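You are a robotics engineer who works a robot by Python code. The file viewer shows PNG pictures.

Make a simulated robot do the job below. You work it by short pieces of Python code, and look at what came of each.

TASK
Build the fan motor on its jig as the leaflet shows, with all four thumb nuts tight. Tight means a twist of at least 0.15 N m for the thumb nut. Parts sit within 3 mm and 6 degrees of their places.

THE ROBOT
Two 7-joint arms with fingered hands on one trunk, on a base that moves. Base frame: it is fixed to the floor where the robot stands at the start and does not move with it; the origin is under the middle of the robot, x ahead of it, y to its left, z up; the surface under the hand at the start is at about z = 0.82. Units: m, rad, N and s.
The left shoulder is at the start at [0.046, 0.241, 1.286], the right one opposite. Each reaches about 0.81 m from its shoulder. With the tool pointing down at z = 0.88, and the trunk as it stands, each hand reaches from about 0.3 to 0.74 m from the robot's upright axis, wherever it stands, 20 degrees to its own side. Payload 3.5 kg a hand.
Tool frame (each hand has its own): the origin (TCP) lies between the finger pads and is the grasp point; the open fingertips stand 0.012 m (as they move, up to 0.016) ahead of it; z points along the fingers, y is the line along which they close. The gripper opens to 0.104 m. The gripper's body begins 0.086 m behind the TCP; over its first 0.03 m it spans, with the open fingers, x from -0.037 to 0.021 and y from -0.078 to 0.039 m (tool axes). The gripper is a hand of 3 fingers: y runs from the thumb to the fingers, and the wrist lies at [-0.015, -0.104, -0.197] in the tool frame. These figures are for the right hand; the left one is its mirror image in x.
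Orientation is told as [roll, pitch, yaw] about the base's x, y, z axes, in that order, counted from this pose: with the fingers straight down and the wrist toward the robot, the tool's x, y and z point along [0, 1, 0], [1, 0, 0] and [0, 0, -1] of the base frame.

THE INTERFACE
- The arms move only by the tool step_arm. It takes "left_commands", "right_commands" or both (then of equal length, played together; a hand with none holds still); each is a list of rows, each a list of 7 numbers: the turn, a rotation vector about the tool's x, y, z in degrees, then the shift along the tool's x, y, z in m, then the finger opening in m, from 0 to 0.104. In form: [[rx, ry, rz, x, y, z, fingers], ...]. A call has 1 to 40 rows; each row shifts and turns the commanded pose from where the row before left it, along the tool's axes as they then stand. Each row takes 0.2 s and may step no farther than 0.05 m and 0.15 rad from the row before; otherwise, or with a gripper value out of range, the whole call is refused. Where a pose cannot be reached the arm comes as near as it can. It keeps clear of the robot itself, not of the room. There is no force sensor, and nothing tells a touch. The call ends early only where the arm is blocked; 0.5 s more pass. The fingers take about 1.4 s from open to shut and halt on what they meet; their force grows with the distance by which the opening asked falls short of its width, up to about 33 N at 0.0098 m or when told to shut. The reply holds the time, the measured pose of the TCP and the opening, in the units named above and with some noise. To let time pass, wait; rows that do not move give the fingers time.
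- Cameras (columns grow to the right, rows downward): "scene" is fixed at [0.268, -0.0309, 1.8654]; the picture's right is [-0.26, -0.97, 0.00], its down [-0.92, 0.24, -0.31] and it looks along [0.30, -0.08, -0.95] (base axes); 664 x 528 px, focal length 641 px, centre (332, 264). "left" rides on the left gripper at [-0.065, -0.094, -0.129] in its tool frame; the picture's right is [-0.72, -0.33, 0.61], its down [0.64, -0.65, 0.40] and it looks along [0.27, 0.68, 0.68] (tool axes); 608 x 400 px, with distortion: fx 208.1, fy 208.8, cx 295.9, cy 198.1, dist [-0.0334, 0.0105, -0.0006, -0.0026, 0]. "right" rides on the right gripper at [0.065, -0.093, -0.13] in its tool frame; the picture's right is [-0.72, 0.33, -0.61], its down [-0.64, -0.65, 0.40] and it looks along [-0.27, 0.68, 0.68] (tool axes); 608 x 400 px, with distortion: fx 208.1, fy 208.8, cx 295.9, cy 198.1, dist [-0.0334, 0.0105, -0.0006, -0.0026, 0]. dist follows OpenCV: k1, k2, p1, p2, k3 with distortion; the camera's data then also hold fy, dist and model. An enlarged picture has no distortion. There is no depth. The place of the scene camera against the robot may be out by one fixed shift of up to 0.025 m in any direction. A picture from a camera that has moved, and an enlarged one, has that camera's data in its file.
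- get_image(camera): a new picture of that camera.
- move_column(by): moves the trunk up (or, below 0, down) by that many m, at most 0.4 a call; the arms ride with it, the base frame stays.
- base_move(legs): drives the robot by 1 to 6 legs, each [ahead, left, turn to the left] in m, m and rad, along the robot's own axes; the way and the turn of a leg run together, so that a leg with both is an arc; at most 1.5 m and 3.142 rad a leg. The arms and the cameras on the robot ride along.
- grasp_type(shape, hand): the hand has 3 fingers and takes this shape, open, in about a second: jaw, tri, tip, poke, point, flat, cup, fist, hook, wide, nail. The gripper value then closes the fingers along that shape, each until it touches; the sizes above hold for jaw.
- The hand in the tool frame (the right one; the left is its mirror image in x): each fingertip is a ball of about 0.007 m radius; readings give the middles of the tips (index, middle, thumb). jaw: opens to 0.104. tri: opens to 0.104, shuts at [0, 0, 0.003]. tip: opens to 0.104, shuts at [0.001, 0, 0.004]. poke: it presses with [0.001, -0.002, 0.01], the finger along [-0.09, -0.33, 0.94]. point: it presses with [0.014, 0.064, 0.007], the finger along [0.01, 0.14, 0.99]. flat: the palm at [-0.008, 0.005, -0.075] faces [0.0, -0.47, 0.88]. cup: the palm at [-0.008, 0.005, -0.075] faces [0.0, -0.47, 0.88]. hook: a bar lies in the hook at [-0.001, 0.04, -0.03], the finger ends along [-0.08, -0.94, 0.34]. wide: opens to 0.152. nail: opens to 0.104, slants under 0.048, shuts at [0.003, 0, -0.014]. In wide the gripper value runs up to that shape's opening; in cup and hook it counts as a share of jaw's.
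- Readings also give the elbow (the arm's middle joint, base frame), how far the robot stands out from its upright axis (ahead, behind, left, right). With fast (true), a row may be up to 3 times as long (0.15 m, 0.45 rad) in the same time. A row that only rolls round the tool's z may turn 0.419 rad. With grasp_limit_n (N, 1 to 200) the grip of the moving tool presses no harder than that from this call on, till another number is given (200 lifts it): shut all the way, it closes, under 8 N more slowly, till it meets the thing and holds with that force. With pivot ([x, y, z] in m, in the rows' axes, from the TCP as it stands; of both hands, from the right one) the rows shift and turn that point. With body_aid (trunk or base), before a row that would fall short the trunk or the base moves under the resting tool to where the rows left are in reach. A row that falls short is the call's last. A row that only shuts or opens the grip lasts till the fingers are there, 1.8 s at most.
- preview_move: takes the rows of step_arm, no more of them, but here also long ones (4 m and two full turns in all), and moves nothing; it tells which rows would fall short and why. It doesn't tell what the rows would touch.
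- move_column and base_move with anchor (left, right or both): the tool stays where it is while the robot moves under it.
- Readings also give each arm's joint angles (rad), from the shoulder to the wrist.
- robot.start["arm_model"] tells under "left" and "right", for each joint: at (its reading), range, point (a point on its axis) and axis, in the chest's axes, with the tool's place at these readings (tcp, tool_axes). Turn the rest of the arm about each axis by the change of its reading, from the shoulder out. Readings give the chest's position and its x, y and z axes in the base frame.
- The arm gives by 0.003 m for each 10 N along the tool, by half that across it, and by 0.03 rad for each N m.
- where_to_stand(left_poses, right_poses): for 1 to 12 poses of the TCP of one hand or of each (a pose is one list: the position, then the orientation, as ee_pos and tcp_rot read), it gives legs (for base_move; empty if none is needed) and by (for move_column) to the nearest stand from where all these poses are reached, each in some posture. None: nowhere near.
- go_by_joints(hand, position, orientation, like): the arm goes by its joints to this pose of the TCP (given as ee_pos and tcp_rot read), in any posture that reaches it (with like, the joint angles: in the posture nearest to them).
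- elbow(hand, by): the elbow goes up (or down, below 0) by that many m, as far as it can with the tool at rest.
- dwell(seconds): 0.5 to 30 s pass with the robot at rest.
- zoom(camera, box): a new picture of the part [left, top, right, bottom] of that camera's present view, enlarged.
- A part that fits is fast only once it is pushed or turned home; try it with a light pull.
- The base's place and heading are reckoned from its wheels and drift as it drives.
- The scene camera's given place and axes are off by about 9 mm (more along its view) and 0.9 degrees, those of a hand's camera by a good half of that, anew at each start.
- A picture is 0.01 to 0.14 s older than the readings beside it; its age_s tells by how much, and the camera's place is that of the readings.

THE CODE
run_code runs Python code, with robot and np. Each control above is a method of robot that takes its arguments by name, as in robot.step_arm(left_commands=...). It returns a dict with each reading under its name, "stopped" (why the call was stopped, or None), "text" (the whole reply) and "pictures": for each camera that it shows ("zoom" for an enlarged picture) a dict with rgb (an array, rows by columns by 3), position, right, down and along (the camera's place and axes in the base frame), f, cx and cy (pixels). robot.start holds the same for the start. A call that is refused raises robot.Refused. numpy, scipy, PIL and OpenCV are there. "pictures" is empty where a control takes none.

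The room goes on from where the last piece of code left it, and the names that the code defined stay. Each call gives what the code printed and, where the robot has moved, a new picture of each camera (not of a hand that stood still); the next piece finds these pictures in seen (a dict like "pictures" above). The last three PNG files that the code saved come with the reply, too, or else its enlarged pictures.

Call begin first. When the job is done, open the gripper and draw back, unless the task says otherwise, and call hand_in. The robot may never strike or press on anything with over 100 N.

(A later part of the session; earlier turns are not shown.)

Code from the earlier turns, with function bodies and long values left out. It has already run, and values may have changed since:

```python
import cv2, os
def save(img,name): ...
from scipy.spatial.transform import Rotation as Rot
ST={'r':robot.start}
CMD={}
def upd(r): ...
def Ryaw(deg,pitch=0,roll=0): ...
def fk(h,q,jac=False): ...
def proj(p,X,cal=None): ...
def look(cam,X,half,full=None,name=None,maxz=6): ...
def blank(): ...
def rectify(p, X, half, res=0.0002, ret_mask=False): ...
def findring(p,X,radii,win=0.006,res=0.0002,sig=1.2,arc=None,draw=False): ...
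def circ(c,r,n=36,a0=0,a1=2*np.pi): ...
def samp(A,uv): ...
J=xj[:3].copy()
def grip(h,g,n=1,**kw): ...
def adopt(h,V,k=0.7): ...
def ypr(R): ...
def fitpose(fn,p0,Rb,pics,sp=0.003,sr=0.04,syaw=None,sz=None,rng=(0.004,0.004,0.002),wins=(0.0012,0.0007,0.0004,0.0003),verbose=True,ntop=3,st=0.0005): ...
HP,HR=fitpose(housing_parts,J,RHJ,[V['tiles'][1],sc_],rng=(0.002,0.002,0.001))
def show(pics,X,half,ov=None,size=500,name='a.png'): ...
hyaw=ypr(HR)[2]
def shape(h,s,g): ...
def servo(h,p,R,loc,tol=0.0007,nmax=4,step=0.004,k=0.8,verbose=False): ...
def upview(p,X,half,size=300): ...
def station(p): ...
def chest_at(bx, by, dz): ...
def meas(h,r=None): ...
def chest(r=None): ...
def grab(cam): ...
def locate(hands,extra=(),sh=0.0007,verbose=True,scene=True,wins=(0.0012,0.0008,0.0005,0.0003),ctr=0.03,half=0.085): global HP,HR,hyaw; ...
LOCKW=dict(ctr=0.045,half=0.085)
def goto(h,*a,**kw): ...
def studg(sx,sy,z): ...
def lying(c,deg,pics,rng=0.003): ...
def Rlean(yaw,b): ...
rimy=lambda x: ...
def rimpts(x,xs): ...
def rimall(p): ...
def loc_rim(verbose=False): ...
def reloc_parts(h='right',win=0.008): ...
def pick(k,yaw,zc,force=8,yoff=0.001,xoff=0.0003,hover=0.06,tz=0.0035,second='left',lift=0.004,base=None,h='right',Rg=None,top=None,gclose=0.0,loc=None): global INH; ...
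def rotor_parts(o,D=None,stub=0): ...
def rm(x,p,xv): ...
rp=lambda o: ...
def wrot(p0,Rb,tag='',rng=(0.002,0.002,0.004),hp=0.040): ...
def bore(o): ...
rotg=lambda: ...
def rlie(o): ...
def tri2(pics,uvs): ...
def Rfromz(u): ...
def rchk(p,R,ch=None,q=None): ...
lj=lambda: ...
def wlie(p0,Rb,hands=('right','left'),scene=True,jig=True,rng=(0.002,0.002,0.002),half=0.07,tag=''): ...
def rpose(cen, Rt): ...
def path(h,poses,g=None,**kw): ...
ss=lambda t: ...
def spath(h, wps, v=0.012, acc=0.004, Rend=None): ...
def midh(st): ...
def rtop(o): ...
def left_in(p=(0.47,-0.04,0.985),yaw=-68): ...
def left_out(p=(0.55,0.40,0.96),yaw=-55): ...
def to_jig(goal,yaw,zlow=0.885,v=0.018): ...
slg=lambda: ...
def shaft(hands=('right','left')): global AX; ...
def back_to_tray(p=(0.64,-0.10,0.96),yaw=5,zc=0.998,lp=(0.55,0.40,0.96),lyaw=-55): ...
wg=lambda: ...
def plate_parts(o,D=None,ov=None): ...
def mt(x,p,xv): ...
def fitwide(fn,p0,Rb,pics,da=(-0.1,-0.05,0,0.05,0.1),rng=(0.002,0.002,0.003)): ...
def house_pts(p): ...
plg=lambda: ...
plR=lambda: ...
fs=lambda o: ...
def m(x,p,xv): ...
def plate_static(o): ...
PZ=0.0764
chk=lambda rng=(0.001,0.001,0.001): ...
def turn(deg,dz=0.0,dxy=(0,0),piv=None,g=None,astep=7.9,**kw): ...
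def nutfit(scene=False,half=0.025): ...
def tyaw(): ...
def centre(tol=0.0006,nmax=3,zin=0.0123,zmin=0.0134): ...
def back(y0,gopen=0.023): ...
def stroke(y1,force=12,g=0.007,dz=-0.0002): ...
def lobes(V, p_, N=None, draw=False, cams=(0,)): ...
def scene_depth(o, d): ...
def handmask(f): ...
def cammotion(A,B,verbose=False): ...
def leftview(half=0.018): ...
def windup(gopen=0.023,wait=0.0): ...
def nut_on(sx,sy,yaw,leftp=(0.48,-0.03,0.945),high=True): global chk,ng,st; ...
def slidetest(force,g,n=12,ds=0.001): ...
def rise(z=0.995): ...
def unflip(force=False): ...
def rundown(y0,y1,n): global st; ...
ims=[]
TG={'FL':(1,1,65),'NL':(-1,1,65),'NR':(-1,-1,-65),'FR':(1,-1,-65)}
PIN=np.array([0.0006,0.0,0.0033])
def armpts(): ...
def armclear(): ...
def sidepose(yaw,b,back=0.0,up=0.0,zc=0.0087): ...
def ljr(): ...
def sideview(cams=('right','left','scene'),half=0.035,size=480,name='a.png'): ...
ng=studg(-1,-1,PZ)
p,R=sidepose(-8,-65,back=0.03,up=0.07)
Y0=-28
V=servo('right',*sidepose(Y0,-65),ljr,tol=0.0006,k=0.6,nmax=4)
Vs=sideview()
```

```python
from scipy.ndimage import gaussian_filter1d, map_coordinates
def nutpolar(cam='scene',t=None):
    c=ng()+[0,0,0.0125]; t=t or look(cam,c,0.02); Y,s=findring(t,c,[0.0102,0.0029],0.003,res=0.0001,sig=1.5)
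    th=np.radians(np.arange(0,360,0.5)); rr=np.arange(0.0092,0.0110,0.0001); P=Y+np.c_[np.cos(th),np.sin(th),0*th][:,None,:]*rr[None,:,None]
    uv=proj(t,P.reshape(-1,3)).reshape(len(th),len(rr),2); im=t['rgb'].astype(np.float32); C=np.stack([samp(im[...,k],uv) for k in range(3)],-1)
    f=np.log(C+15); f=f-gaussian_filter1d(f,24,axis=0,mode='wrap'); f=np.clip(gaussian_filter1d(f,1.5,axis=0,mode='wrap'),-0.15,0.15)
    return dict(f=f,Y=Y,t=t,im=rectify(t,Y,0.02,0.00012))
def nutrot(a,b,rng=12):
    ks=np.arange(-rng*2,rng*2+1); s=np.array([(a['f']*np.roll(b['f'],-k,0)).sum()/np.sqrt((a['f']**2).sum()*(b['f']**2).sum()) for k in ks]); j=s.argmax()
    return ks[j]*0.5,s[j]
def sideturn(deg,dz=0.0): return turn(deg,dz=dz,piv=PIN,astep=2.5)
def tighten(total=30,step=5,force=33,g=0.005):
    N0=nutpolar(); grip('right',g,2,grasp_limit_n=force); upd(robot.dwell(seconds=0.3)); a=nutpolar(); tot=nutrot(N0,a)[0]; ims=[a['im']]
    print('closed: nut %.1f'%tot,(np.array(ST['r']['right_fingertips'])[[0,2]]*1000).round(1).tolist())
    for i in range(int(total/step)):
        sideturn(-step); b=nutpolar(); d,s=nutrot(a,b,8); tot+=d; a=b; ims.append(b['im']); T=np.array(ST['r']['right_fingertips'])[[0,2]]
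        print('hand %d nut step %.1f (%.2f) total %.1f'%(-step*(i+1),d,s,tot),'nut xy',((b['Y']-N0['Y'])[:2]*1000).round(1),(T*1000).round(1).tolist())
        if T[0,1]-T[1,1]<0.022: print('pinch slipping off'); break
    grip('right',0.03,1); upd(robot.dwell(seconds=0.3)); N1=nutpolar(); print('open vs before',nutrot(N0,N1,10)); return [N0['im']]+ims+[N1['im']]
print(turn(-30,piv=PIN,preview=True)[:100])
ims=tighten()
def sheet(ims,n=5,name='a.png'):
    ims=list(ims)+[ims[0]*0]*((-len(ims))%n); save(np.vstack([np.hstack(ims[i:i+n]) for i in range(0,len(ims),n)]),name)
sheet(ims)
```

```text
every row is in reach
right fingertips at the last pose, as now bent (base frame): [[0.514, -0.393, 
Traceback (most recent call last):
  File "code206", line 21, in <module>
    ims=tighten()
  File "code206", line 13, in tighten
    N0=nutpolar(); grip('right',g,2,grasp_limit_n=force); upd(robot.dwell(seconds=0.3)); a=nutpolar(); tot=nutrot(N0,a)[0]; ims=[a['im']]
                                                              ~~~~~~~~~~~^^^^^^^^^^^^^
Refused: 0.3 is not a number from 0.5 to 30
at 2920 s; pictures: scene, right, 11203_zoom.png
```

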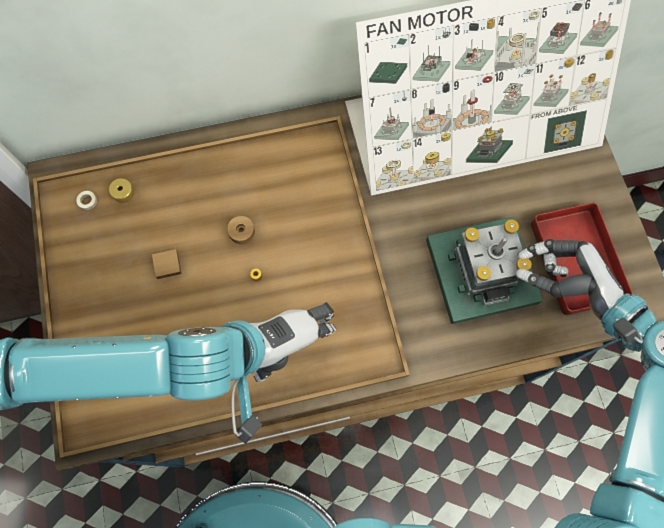

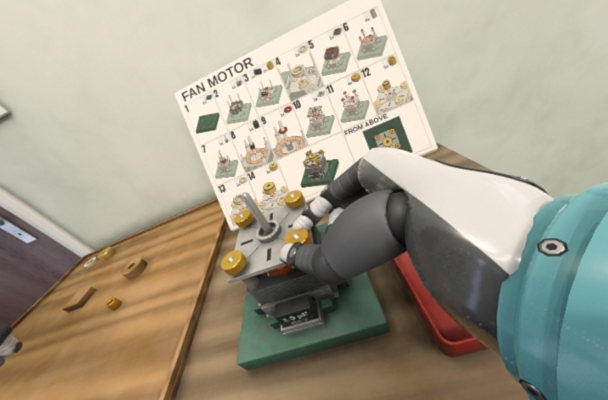

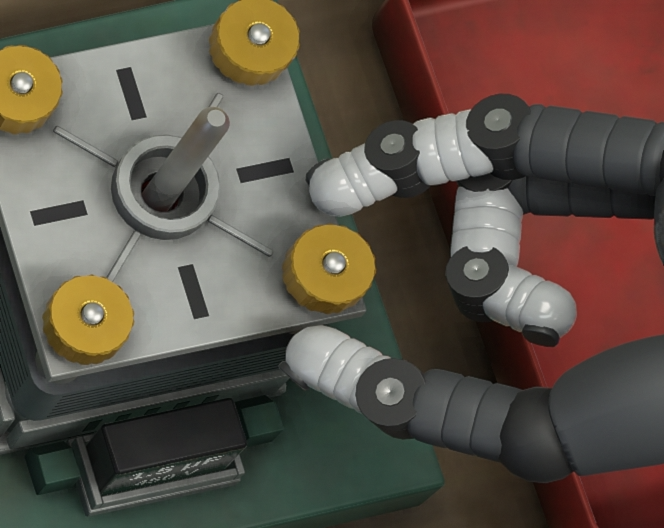

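```python
def tighten(total=30,step=5,force=33,g=0.005,cams=('scene','right')):
    N0={c:nutpolar(c) for c in cams}; grip('right',g,3,grasp_limit_n=force); a={c:nutpolar(c) for c in cams}; tot=np.array([nutrot(N0[c],a[c],8)[0] for c in cams]); ims=[a[cams[-1]]['im']]
    print('closed: nut',tot,(np.array(ST['r']['right_fingertips'])[[0,2]]*1000).round(1).tolist())
    for i in range(int(total/step)):
        sideturn(-step); b={c:nutpolar(c) for c in cams}; ds=np.array([nutrot(a[c],b[c],8) for c in cams]); tot+=ds[:,0]; a=b; ims.append(b[cams[-1]]['im']); T=np.array(ST['r']['right_fingertips'])[[0,2]]
        print('hand %d nut step'%(-step*(i+1)),ds[:,0],ds[:,1].round(2),'total',tot,'nut xy',((b[cams[0]]['Y']-N0[cams[0]]['Y'])[:2]*1000).round(1),(T*1000).round(1).tolist())
        if T[0,1]-T[1,1]<0.022: print('pinch slipping off'); break
    grip('right',0.03,2); N1={c:nutpolar(c) for c in cams}; print('open vs before',[np.round(nutrot(N0[c],N1[c],10),2).tolist() for c in cams]); return [N0[cams[-1]]['im']]+ims+[N1[cams[-1]]['im']]
def sheet(ims,n=5,name='a.png'):
    ims=list(ims)+[ims[0]*0]*((-len(ims))%n); save(np.vstack([np.hstack(ims[i:i+n]) for i in range(0,len(ims),n)]),name)
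print(ST['r']['right_fingertips']); grip('right',0.03,3)
V=servo('right',*sidepose(Y0,-65),ljr,tol=0.0006,k=0.6,nmax=3)
ims=tighten(); sheet(ims)
```

```text
[[0.0011, 0.0136, 0.0036], [-0.0091, -0.0036, -0.0557], [0.0002, -0.0146, 0.002]]
  servo err [-0.5 -0.2 -0.2] rot 0.28
closed: nut [-0.5  1.5] [[0.6, 14.0, 3.9], [0.4, -11.7, 2.1]]
hand -5 nut step [-1.5 -0.5] [0.76 0.7 ] total [-2.  1.] nut xy [0.4 0.4] [[2.6, 13.5, 3.6], [-0.7, -12.3, 0.7]]
hand -10 nut step [-1.5 -3. ] [0.72 0.77] total [-3.5 -2. ] nut xy [0.5 0.4] [[0.0, 14.7, 4.0], [-0.7, -12.3, 0.7]]
hand -15 nut step [ 3.5 -1. ] [0.14 0.09] total [ 0. -3.] nut xy [2.5 3.7] [[3.5, 0.1, 0.3], [-4.4, 2.7, -3.1]]
pinch slipping off
open vs before [[10.0, 0.62], [-9.5, 0.44]]
at 2928 s; pictures: scene, right, a.png
```

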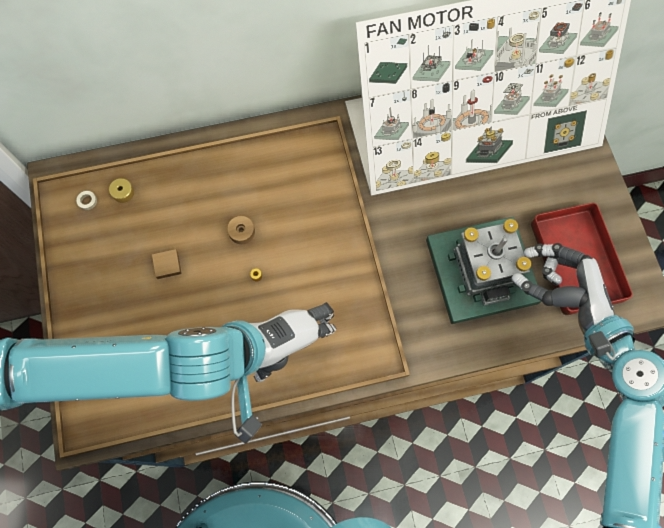

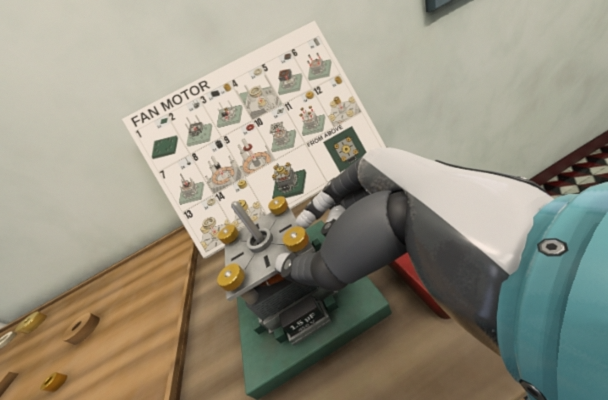

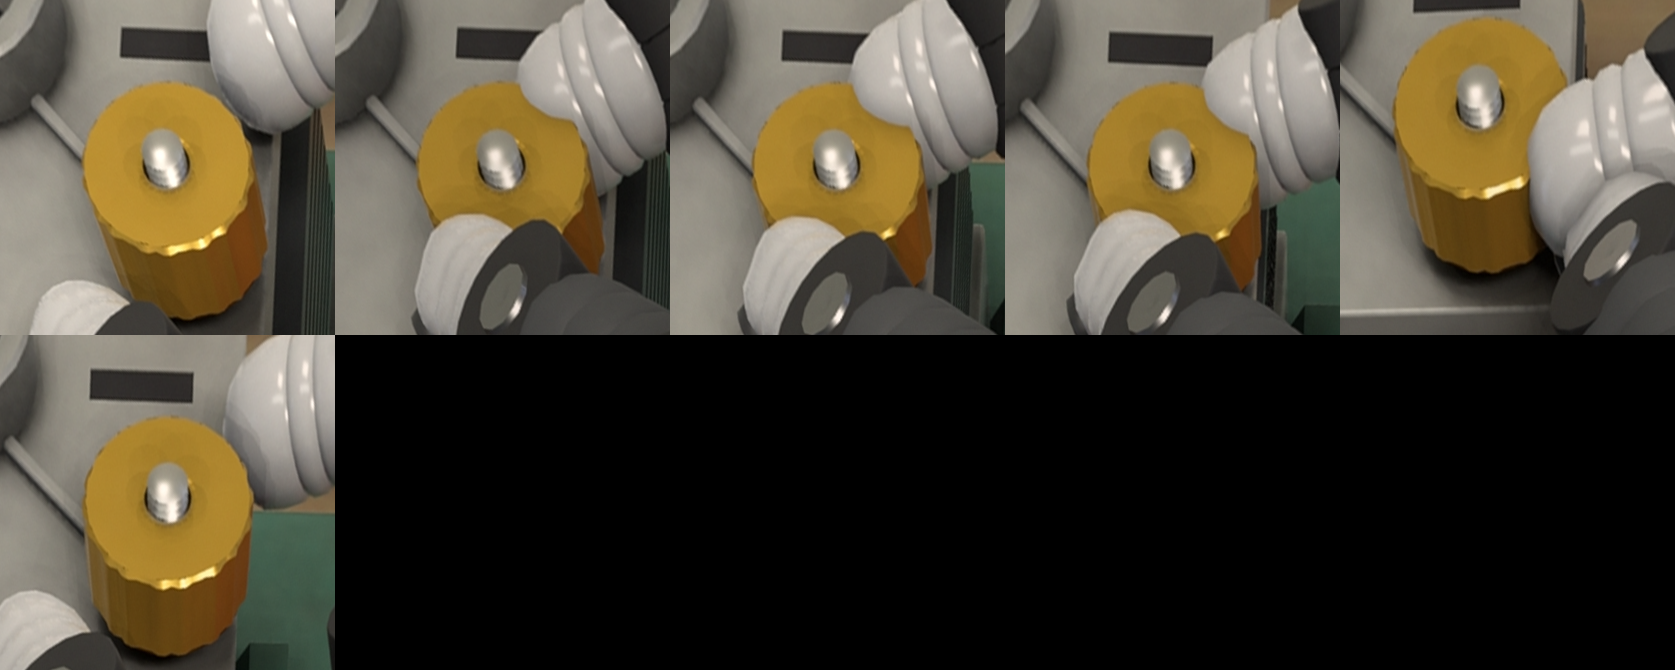

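```python
Vs=locate(['right','left'],[(HP+[-0.03,0,0.03],0.06)],sh=0.001,**LOCKW); Vs=locate(['right','left'],[(HP+[-0.03,0,0.03],0.06)],sh=0.001,**LOCKW); adopt('right',Vs['right'],1.0)
print(HP-J,hyaw)
pics=[Vs[k]['tiles'][0] for k in ('right','left','scene')]
p_,R_=fitpose(plate_parts,plg()+[0,0,0.0007],plR(),pics,rng=(0.002,0.002,0.002)); print('plate',((p_-HP)*1000).round(2),ypr(R_))
show(pics,HP+[0,0,0.04],0.085,lambda u:station(u)[0],size=600)
```

```text
housing [0.65 0.7 ] 87.71 [(155, 237), (178, 280), (235, 334)]  right true-cmd [-1.   0.1  0.2] left true-cmd [ 0.   0.9 -1.2]
  housing [0.63 0.7 ] 87.74 [(153, 236), (182, 279), (236, 332)]  right true-cmd [-1.   0.1  0.2] left true-cmd [ 0.   1.  -1.2]
[0.0006 0.0007 0.    ] 87.74204299776582
score 2.33 [(91, 150), (84, 155), (100, 157)]
plate [-0.44  0.19 76.44] [-0.06 -0.03 -2.11]
at 2929 s; pictures: scene, a.png
```

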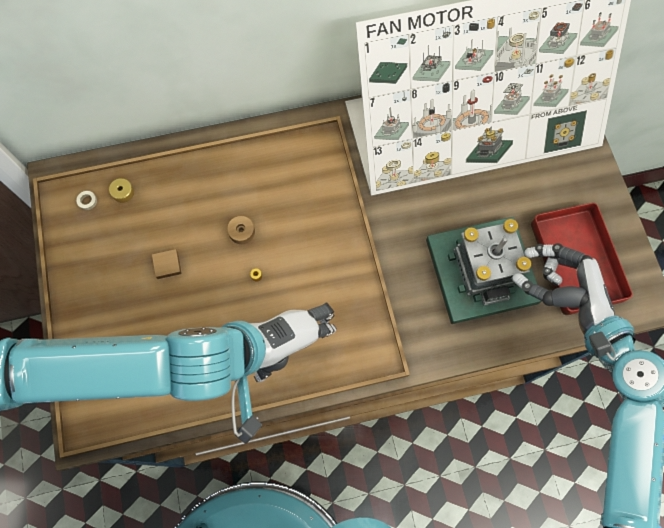

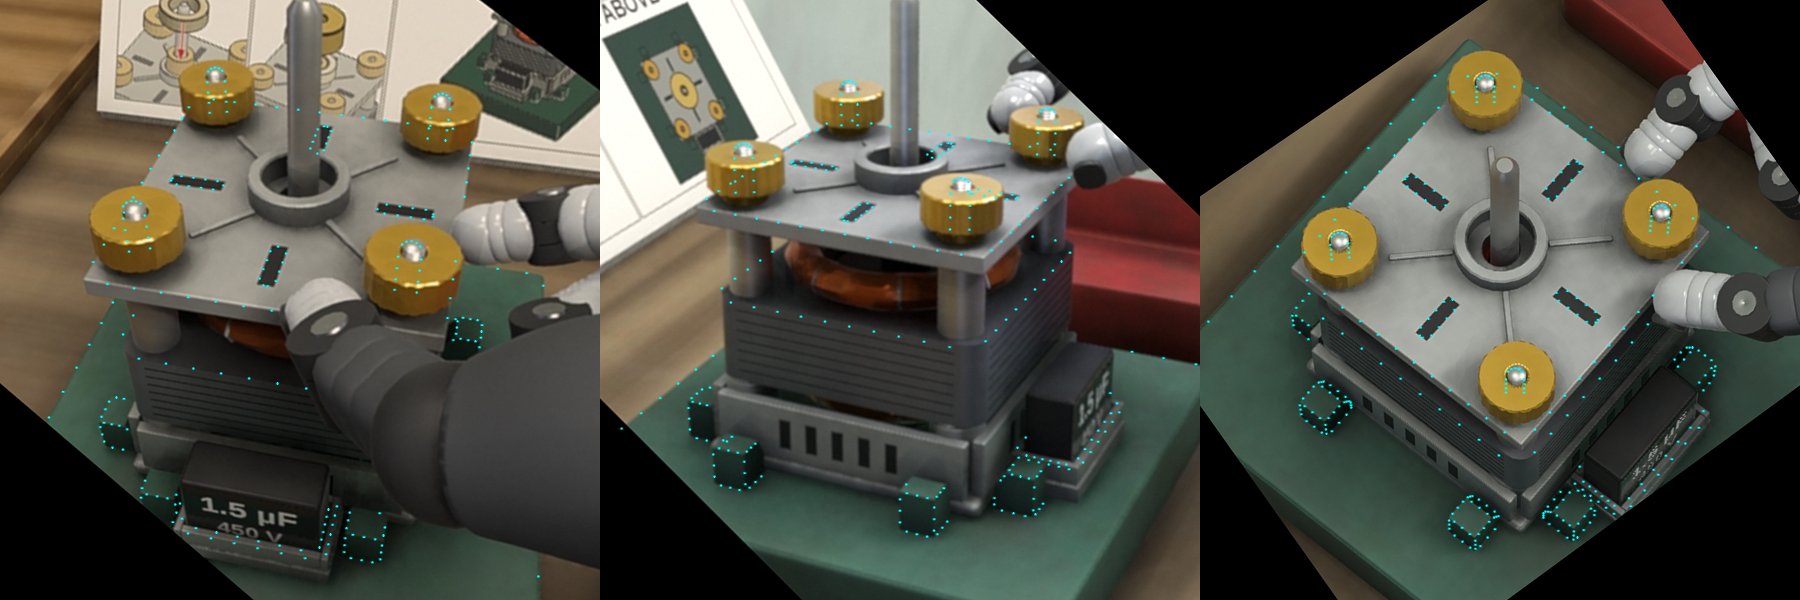

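```python
def nutinhand(Nr):
    # nut top centre in the tool frame, from the right camera alone
    pm,Rm=meas('right'); return Rm.T@(Nr['Y']-pm)
def tighten2(y0,b,n=9,step=2.0,force=22,g=0.005,deep=0.001,push=0.0001,zc=0.0087,cams=('scene','right'),base=True,lim=0.002):
    p,R=sidepose(y0,b,back=-deep,zc=zc); d=R[:,2]*[1,1,0]; d/=np.linalg.norm(d); side=np.cross([0,0,1.],d)
    goto('right',p,R,step=0.004,astep=0.06,verbose=False); servo('right',p,R,ljr,tol=0.0006,k=0.6,nmax=4)
    def mv():
        d=CMD['right'][1][:,2]*[1,1,0]; d/=np.linalg.norm(d); turn(-step,dxy=push*d[:2],piv=PIN,astep=2.5)
    if base:
        U=[grab('right')]; c0=[CMD['right'][0].copy(),CMD['right'][1].copy()]
        for i in range(n): mv(); U.append(grab('right'))
        goto('right',*c0,astep=0.05,verbose=False); D0=cammotion(U[0],grab('right')); print('return diff',np.degrees(D0[:3]).round(2),(D0[3:]*1000).round(1))
    N0={c:nutpolar(c) for c in cams}; h0=nutinhand(N0['right']); grip('right',g,3,grasp_limit_n=force); a=N0; tot=np.zeros(len(cams)); ims=[N0['right']['im']]; log=[]
    for i in range(n+1):
        if i: mv()
        bq={c:nutpolar(c) for c in cams}; ds=np.array([nutrot(a[c],bq[c],5) for c in cams]); tot+=ds[:,0]; a=bq; ims.append(bq['right']['im']); T=np.array(ST['r']['right_fingertips'])[[0,2]]
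        D=cammotion(U[i],grab('right')) if base else np.zeros(6); dh=CMD['right'][1]@(nutinhand(bq['right'])-h0); d=CMD['right'][1][:,2]*[1,1,0]; d/=np.linalg.norm(d); side=np.cross([0,0,1.],d)
        log.append(np.r_[np.degrees(D[2]),D[3:]@d*1000,D[3:]@side*1000,D[5]*1000,tot])
        print('%4.0f nut'%(-step*i),tot,'| give yaw %.2f'%np.degrees(D[2]),'rxy',np.degrees(D[:2]).round(2),'fwd %.1f side %.1f z %.1f'%tuple(log[-1][1:4]),'| nut out %.1f'%(dh@d*1000),(T*1000).round(1).tolist())
        if T[0,1]-T[1,1]<0.022 or abs(dh@d)>lim: print('pinch slipping'); break
    A=grab('right'); grip('right',0.03,2); x=cammotion(A,grab('right')); print('spring back',np.degrees(x[:3]).round(2),(x[3:]*1000).round(1))
    N1={c:nutpolar(c) for c in cams}; print('open vs before',[np.round(nutrot(N0[c],N1[c],10),2).tolist() for c in cams]); return ims+[N1['right']['im']],np.array(log)
ims,log=tighten2(-28,-65); sheet(ims,6)
```

```text
servo err [ 0.9 -0.  -0.3] rot 0.25
  servo err [0.6 0.3 0.3] rot 0.34
return diff [ 0.08 -0.   -0.22] [-0.6 -1.  -0.5]
  -0 nut [0.5 0.5] | give yaw -0.30 rxy [0.05 0.26] fwd -1.3 side -0.2 z -1.0 | nut out 1.4 [[3.0, 14.0, 4.6], [0.9, -15.4, 2.8]]
  -2 nut [ 0.  -0.5] | give yaw -0.01 rxy [0.24 0.42] fwd -1.0 side 0.1 z -2.0 | nut out -0.7 [[3.0, 14.0, 4.6], [0.9, -15.4, 2.8]]
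  -4 nut [-1. -2.] | give yaw 0.03 rxy [0.18 0.19] fwd -0.3 side 0.1 z -1.8 | nut out 0.6 [[3.0, 14.0, 4.6], [1.0, -14.1, 1.9]]
  -6 nut [-2.  -3.5] | give yaw 0.19 rxy [0.12 0.24] fwd 0.2 side 0.0 z -0.9 | nut out -0.2 [[3.0, 14.0, 4.6], [1.0, -14.1, 1.9]]
  -8 nut [-3.5 -6. ] | give yaw 0.21 rxy [0.04 0.11] fwd -0.1 side -0.5 z -1.0 | nut out 3.2 [[3.4, 14.9, 4.1], [2.5, -13.6, 2.3]]
pinch slipping
spring back [-0.02 -0.13 -0.1 ] [ 0.5 -0.2 -0.1]
open vs before [[-0.5, 0.87], [-0.5, 0.75]]
at 2946 s; pictures: scene, right
```

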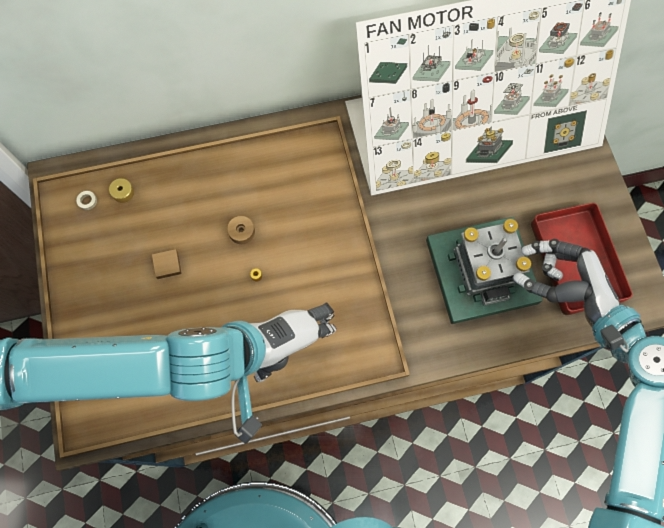

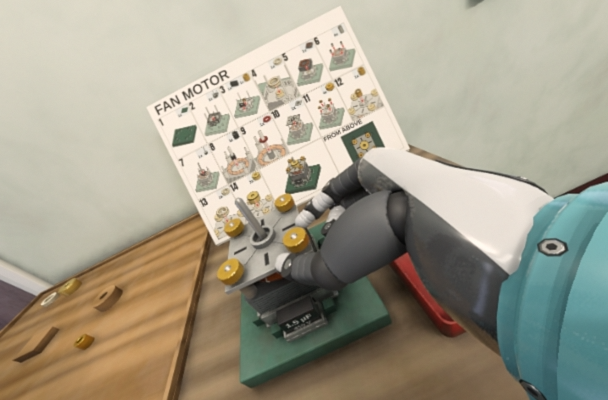

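```python
def gray(p): return cv2.cvtColor(p['rgb'],cv2.COLOR_RGB2GRAY)
class Track:
    # shift and turn of the top plate in the scene camera
    def __init__(s):
        s.f=grab('scene'); s.t0=look('scene',HP+[0,0,PZ],0.06,s.f); s.p,s.R=fitpose(lambda o:[(P,T) for P,T in plate_parts(o) if np.linalg.norm(np.abs(P[:,:2])-0.03093,axis=1).min()>0.004],HP+[0,0,PZ],plR(),[s.t0],sz=1e-5,sr=1e-5,syaw=0.02,rng=None,verbose=False)
    def now(s):
        t=look('scene',HP+[0,0,PZ],0.06,s.f); p,R=fitpose(lambda o:[(P,T) for P,T in plate_parts(o) if np.linalg.norm(np.abs(P[:,:2])-0.03093,axis=1).min()>0.004],s.p,s.R,[t],sz=1e-5,sr=1e-5,syaw=0.02,rng=(0.003,0.003,0),ntop=1,verbose=False)
        return (p-s.p)[:2],np.degrees(Rot.from_matrix(R@s.R.T).as_rotvec()[2])
def tighten3(y0,b,n=8,step=3.0,force=22,g=0.005,deep=0.0012,push=0.0001,zc=0.0087,cams=('scene','right'),base=True,pre=3.0):
    p,R=sidepose(y0+pre,b,back=-deep,zc=zc)
    goto('right',p,R,step=0.004,astep=0.06,verbose=False); servo('right',p,R,ljr,tol=0.0006,k=0.6,nmax=4)
    def mv(a):
        d=CMD['right'][1][:,2]*[1,1,0]; d/=np.linalg.norm(d); turn(-a,dxy=push*d[:2],piv=PIN,astep=3.0)
    c0=[CMD['right'][0].copy(),CMD['right'][1].copy()]
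    if base:
        mv(pre); U=[grab('right')]
        for i in range(n): mv(step); U.append(grab('right'))
        goto('right',*c0,astep=0.05,verbose=False)
    mv(pre); tr=Track(); N0={c:nutpolar(c) for c in cams}; ims=[N0['right']['im']]; log=[]
    if base: D0=cammotion(U[0],grab('right')); print('open diff',np.degrees(D0[:3]).round(2),(D0[3:]*1000).round(1))
    grip('right',g,3,grasp_limit_n=force)
    for i in range(n+1):
        if i: mv(step)
        A=grab('right'); T=np.array(ST['r']['right_fingertips'])[[0,2]]; D=cammotion(U[i],A) if base else np.zeros(6); m,my=tr.now(); d=CMD['right'][1][:,2]*[1,1,0]; d/=np.linalg.norm(d); side=np.cross([0,0,1.],d)
        ims.append(rectify(look('right',ng()+[0,0,0.0125],0.02),ng()+[0,0,0.0125],0.02,0.00012)); log.append(np.r_[step*i,np.degrees(D[2]),D[3:]@d*1000,D[3:]@side*1000,D[5]*1000])
        print('%4.0f'%(-step*i),'give yaw %.2f'%np.degrees(D[2]),'rxy',np.degrees(D[:2]).round(2),'fwd %.1f side %.1f z %.1f'%tuple(log[-1][2:5]),'| motor',(m*1000).round(1),'%.2f'%my,(T*1000).round(1).tolist())
        if T[0,1]-T[1,1]<0.023 or np.linalg.norm(m)>0.002: print('pinch slipping'); break
    grip('right',0.03,2); x=cammotion(A,grab('right')); print('spring back',np.degrees(x[:3]).round(2),(x[3:]*1000).round(1))
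    goto('right',*c0,astep=0.05,verbose=False); mv(pre)
    N1={c:nutpolar(c) for c in cams}; m,my=tr.now(); print('nut turned',[np.round(nutrot(N0[c],N1[c],10),2).tolist() for c in cams],'motor %.2f'%my); return ims+[N1['right']['im']],np.array(log)
ims,log=tighten3(-28,-65); sheet(ims,6)
```

```text
servo err [ 0.6 -0.  -1.1] rot 0.40
  servo err [-0.5  0.4 -0.5] rot 0.34
open diff [ 0.15  0.11 -0.14] [ 0.  -0.2  0.7]
  -0 give yaw -0.22 rxy [0.19 0.08] fwd -0.2 side -0.7 z 0.7 | motor [-0.  0.] -0.01 [[0.7, 10.9, 3.9], [-0.3, -13.5, 1.9]]
  -3 give yaw -0.02 rxy [0.26 0.43] fwd -1.0 side -1.1 z 0.3 | motor [-0.   0.1] -0.08 [[3.5, 11.0, 3.2], [0.4, -12.3, 1.9]]
  -6 give yaw -0.14 rxy [0.26 0.19] fwd -1.4 side -0.8 z 0.4 | motor [-0.   0.1] -0.06 [[3.5, 11.0, 3.2], [0.9, -11.4, 1.6]]
pinch slipping
spring back [-0.   -0.05  0.03] [-0.5  0.3  0.1]
nut turned [[1.5, 0.85], [1.0, 0.84]] motor 0.30
at 2968 s; pictures: scene, right
```

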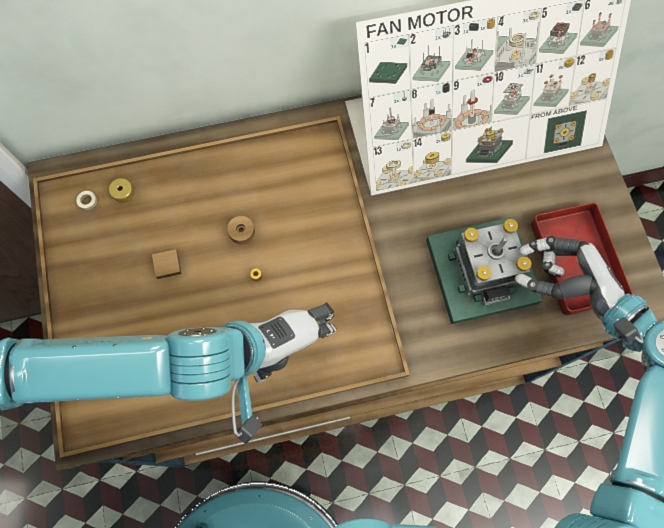

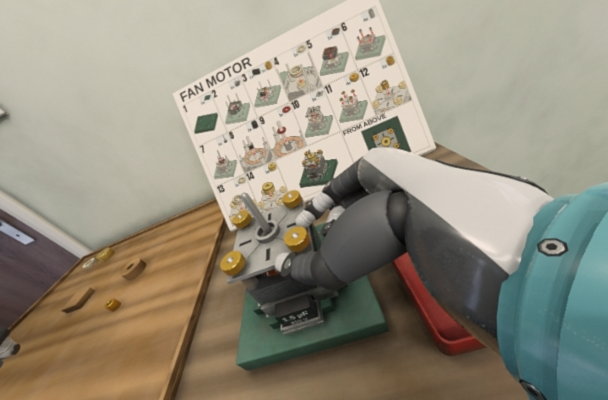

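```python
sheet(ims,5,'b.png')
V=servo('right',*sidepose(-28,-65),ljr,tol=0.0005,k=0.6,nmax=4)
out=[]
for f in (8,16,24):
    grip('right',0.005,3,grasp_limit_n=f); upd(robot.dwell(seconds=0.7)); print(f,ST['r']['right_grip_width'],(np.array(ST['r']['right_fingertips'])[[0,2]]*1000).round(1).tolist())
    c=ng()+[0,0,0.008]; out.append(np.vstack([upview(look(cam,c,0.03),c,0.025,400)['rgb'] for cam in ('left','scene')])); grip('right',0.03,2)
save(np.hstack(out),'a.png')
```

```text
servo err [-0.7 -0.   0.1] rot 0.19
  servo err [-0.6  0.1 -0.1] rot 0.19
  servo err [ 0.6 -0.  -0.4] rot 0.21
  servo err [ 0.3 -0.2 -0.3] rot 0.35
8 0.013 [[0.7, 11.1, 3.8], [0.2, -14.3, 1.5]]
16 0.0162 [[-0.4, 14.1, 4.0], [-0.1, -14.9, 3.7]]
24 0.0146 [[1.2, 14.6, 3.5], [-0.3, -15.1, 2.8]]
at 2989 s; pictures: scene, b.png, a.png
```

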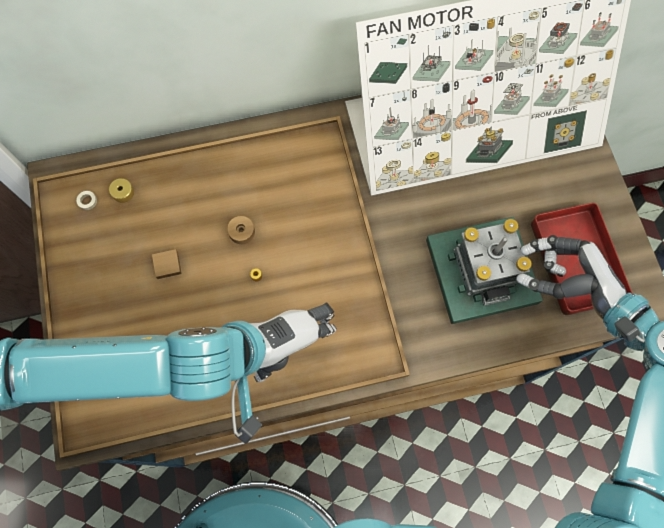

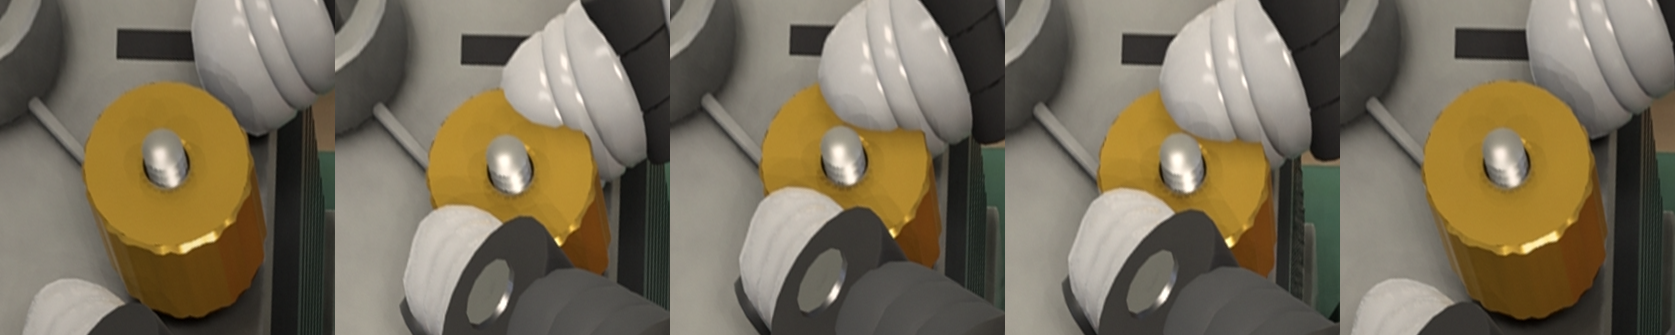

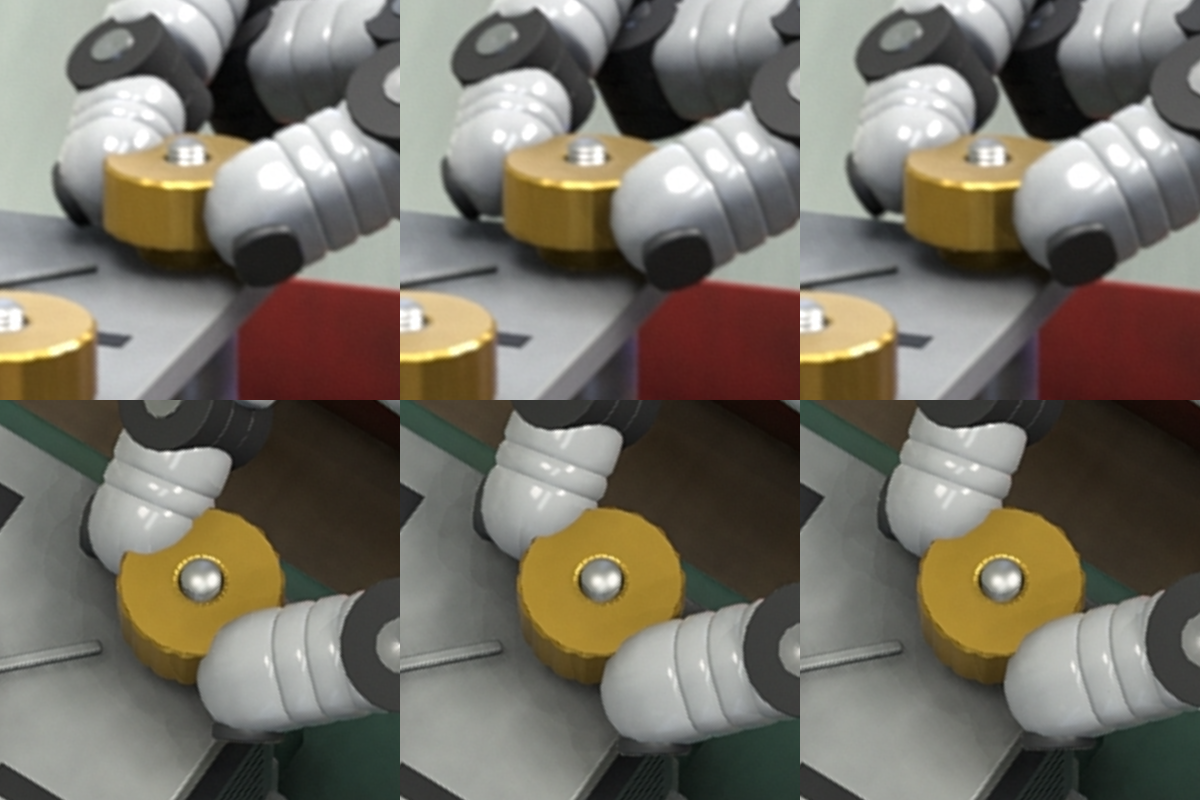

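```python
BL=-84
goto('right',*sidepose(-35,-65,back=0.02),step=0.006,astep=0.06,verbose=False)
p,R=sidepose(-35,BL,back=0.02,zc=0.009); print(path('right',[(p,R)],preview=True)[:200])
goto('right',p,R,step=0.006,astep=0.06,verbose=False); armclear()
V=servo('right',p,R,ljr,tol=0.0008,k=0.7)
V=servo('right',*sidepose(-35,BL,zc=0.0078),ljr,tol=0.0006,k=0.6); armclear()
Vs=sideview(); print(turn(-30,piv=PIN,preview=True)[:100])
```

```text
every row is in reach
right fingertips at the last pose, as now bent (base frame): [[0.51, -0.404, 0.93], [0.459, -0.431, 0.927], [0.472, -0.378, 0.93]]
  q [-0.304, 0.894, 0.826, 1.147, 2.464, -1.131, -0.096] elbow [ 0.117 -0.28   0.97 ] wrist [ 0.288 -0.499  0.936] to shaft tip [0.419 0.29  0.239]
  servo err [0.7 0.2 2.1] rot 0.30
  servo err [ 0.1  0.8 -0.2] rot 0.40
  servo err [-0.3 -0.1 -0.1] rot 0.36
  servo err [ 0.3 -0.6 -1. ] rot 0.28
  servo err [ 0.3 -0.7 -1.1] rot 0.28
  servo err [-0.8  0.1  0.2] rot 0.49
  servo err [-0.5  0.3  0.3] rot 0.33
  q [-0.302, 0.869, 0.808, 1.222, 2.443, -1.079, -0.073] elbow [ 0.114 -0.275  0.964] wrist [ 0.299 -0.484  0.934] to shaft tip [0.422 0.274 0.222]
  housing [0.54 0.42] 87.86 [(126, 216), (171, 285), (239, 332)]  right true-cmd [-0.6  0.3  0.2] left true-cmd [-0.4  0.9 -1.7]
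  tips - nut axis [[17.4, -11.4, 8.0], [-20.7, 14.3, 7.8]]
every row is in reach
right fingertips at the last pose, as now bent (base frame): [[0.513, -0.395,
at 3001 s; pictures: scene, right, a.png
```

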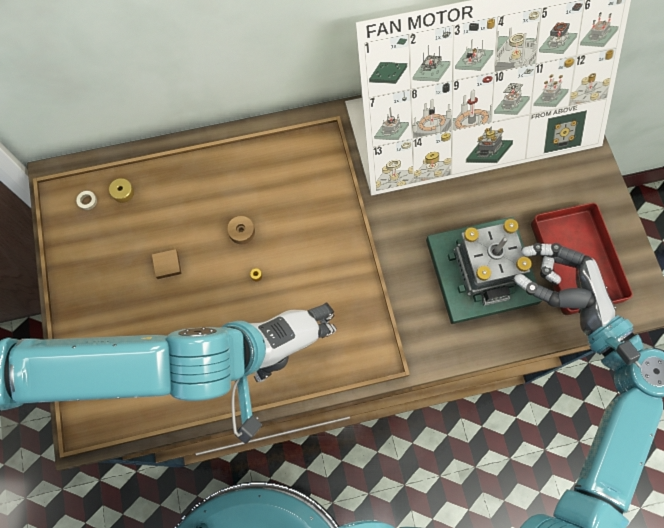

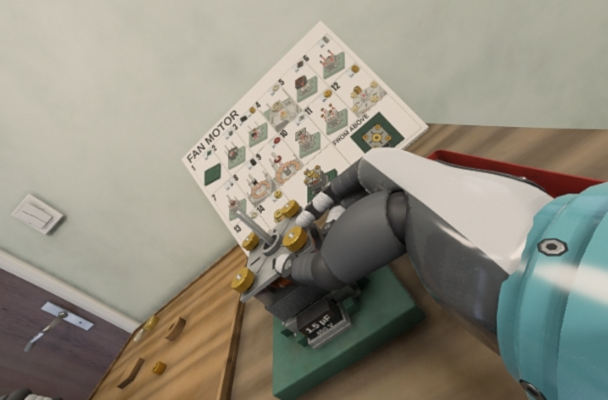

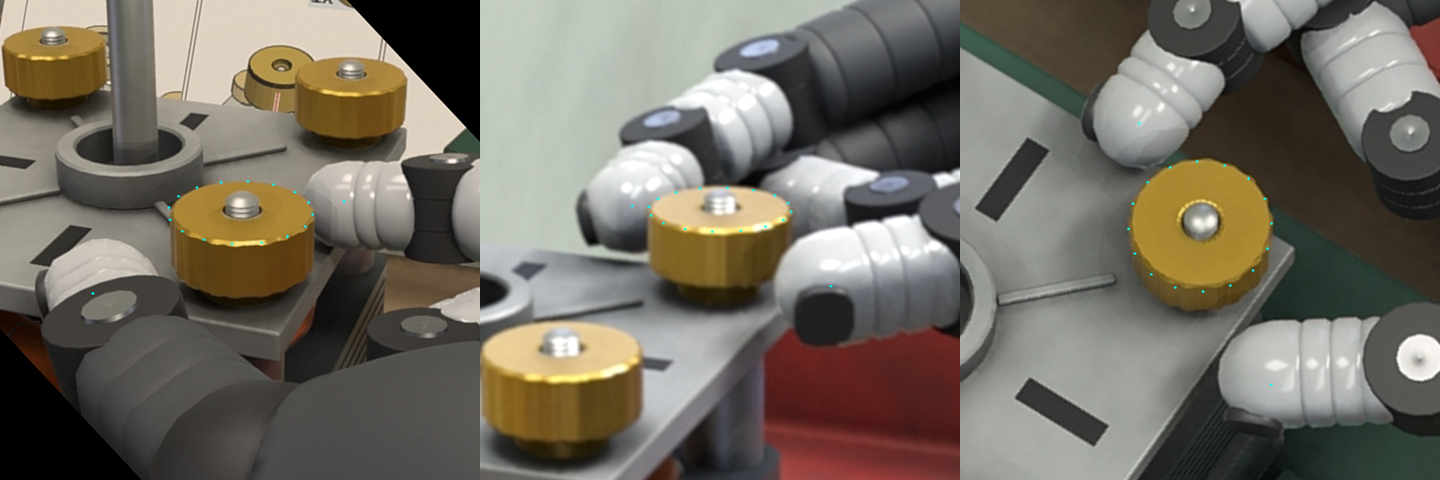

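```python
import inspect
ims=sideview(['scene','left','right']) if False else None
a=robot.get_image(camera='scene'); b=robot.get_image(camera='right'); c_=robot.get_image(camera='left')
print(a['text'][:1500])
A_=a['pictures']['scene']['rgb']; B_=b['pictures']['right']['rgb']; C_=c_['pictures']['left']['rgb']
W_=np.zeros((800,664+608,3),np.uint8); W_[:528,:664]=A_; W_[:400,664:]=B_; W_[400:,664:]=C_
save(W_,'a.png')
```

```text
taken
at 3001 s; pictures: a.png
```

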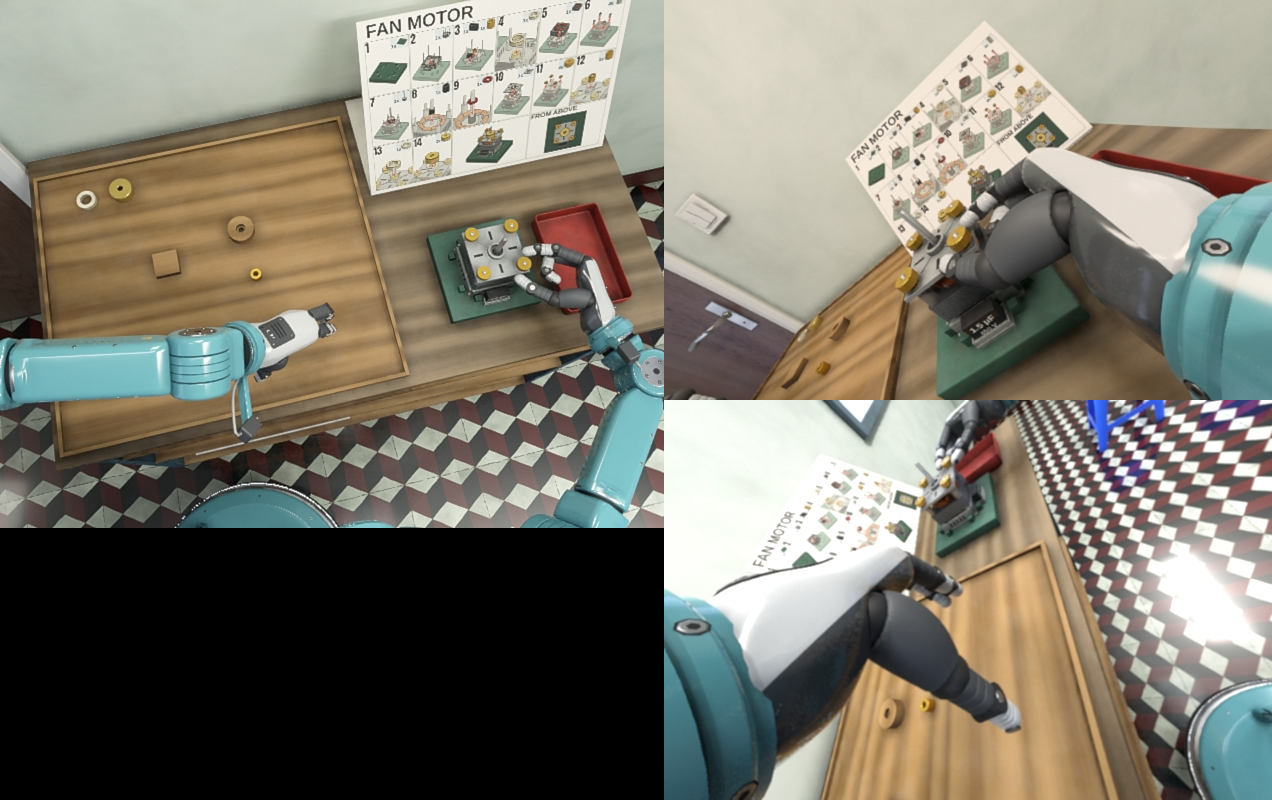

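```python
src=inspect.getsource(tighten3).replace("T[0,1]-T[1,1]<0.023","T[0,1]-T[1,1]<gmin").replace("pre=3.0):","pre=3.0,gmin=0.021):")
exec(src); T3SRC=src
ims,lg=tighten3(-35,-84,n=7,zc=0.0078,force=24,deep=0.001)
sheet(ims,5)
```

```text
servo err [0.1 0.7 0.2] rot 0.30
  servo err [-0.2 -0.5  0.1] rot 0.22
open diff [-0.14 -0.1  -0.  ] [ 0.3 -1.2 -0.2]
  -0 give yaw -0.30 rxy [ 0.14 -0.31] fwd -7.9 side 0.4 z 2.1 | motor [0.2 0.7] 0.07 [[4.7, -9.9, -5.1], [-2.6, 0.7, -4.0]]
pinch slipping
spring back [-0.22  0.09  0.36] [ 5.3  4.8 -1.7]
nut turned [[-0.5, 0.48], [7.5, 0.16]] motor 0.05
at 3018 s; pictures: scene, a.png
```

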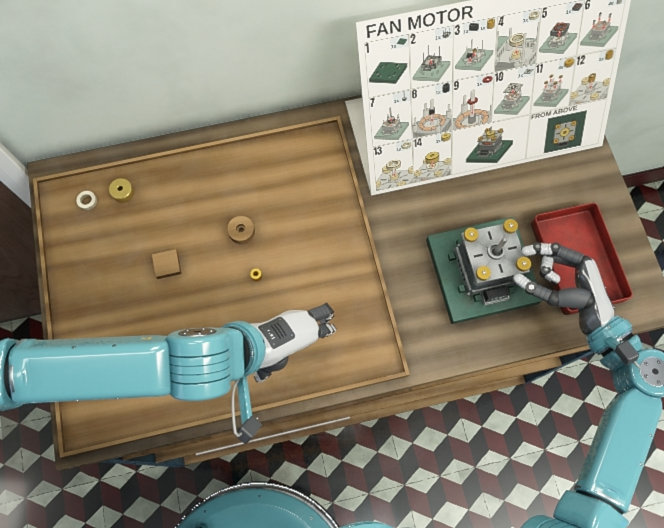

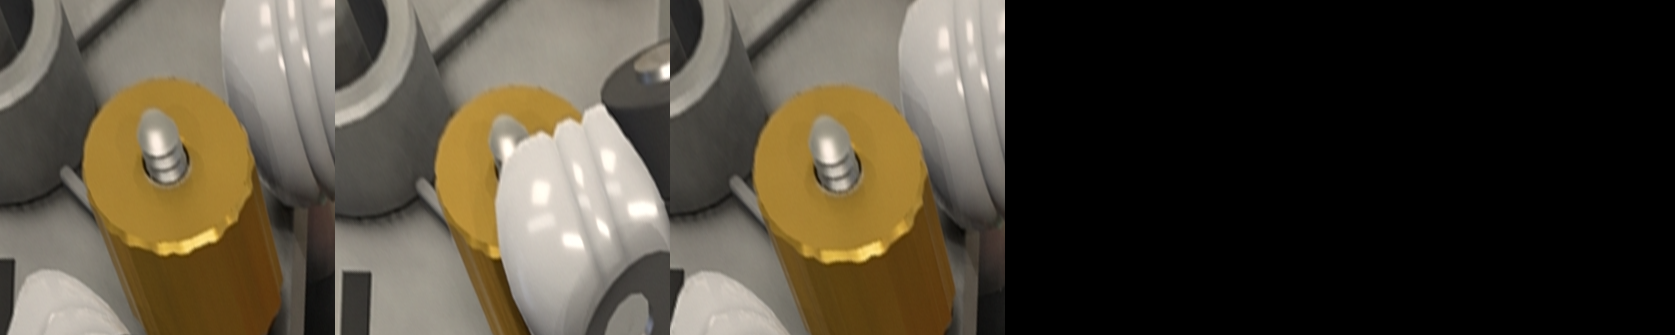

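```python
r=upd(robot.dwell(seconds=0.5)); print(r['text'])
print({k:(v if k!='pictures' else None) for k,v in r.items() if k!='text'})
```

```text
clock: 3018.1
left_ee_pos: [0.4623, -0.0165, 0.9431]
left_tcp_rot: [0.001, 0.001, -1.183]
left_grip_width: 0.1037
left_shape: jaw
left_fingertips: [[-0.007, 0.0585, 0.003], [0.0115, 0.0594, 0.005], [-0.0004, -0.0591, 0.0019]]
left_joint angles: [1.843, -0.216, -1.611, 1.573, 1.241, -0.995, 0.724]
left_elbow: [0.4629, 0.3624, 1.1523]
right_ee_pos: [0.5017, -0.3774, 0.9291]
right_tcp_rot: [1.467, 0.0, -0.609]
right_grip_width: 0.0303
right_shape: tip
right_fingertips: [[-0.0006, 0.0221, 0.004], [-0.0092, -0.0032, -0.0467], [0.0017, -0.0235, 0.0031]]
right_joint angles: [-0.302, 0.867, 0.801, 1.222, 2.447, -1.07, -0.079]
right_elbow: [0.1169, -0.2717, 0.9644]
trunk travel left (down, up): [-0.229, 0.525]
robot x, y, heading: [0.0914, 0.2113, 0.017]
stands out: [0.437, 0.24, 0.303, 0.739]
chest position: [0.159, 0.2115, 1.1351]
chest axes: [[0.9817, 0.013, -0.1902], [-0.0132, 0.9999, 0.0], [0.1902, 0.0025, 0.9818]]
{'stopped': None, 'clock': 3018.1, 'left_ee_pos': [0.4623, -0.0165, 0.9431], 'left_tcp_rot': [0.001, 0.001, -1.183], 'left_grip_width': 0.1037, 'left_shape': 'jaw', 'left_fingertips': [[-0.007, 0.0585, 0.003], [0.0115, 0.0594, 0.005], [-0.0004, -0.0591, 0.0019]], 'left_joint angles': [1.843, -0.216, -1.611, 1.573, 1.241, -0.995, 0.724], 'left_elbow': [0.4629, 0.3624, 1.1523], 'right_ee_pos': [0.5017, -0.3774, 0.9291], 'right_tcp_rot': [1.467, 0.0, -0.609], 'right_grip_width': 0.0303, 'right_shape': 'tip', 'right_fingertips': [[-0.0006, 0.0221, 0.004], [-0.0092, -0.0032, -0.0467], [0.0017, -0.0235, 0.0031]], 'right_joint angles': [-0.302, 0.867, 0.801, 1.222, 2.447, -1.07, -0.079], 'right_elbow': [0.1169, -0.2717, 0.9644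], 'trunk travel left (down, up)': [-0.229, 0.525], 'robot x, y, heading': [0.0914, 0.2113, 0.017], 'stands out': [0.437, 0.24, 0.303, 0.739], 'chest position': [0.159, 0.2115, 1.1351], 'chest axes': [[0.9817, 0.013, -0.1902], [-0.0132, 0.9999, 0.0], [0.1902, 0.0025, 0.9818]], 'pictures': None}
at 3018 s; pictures: scene
```

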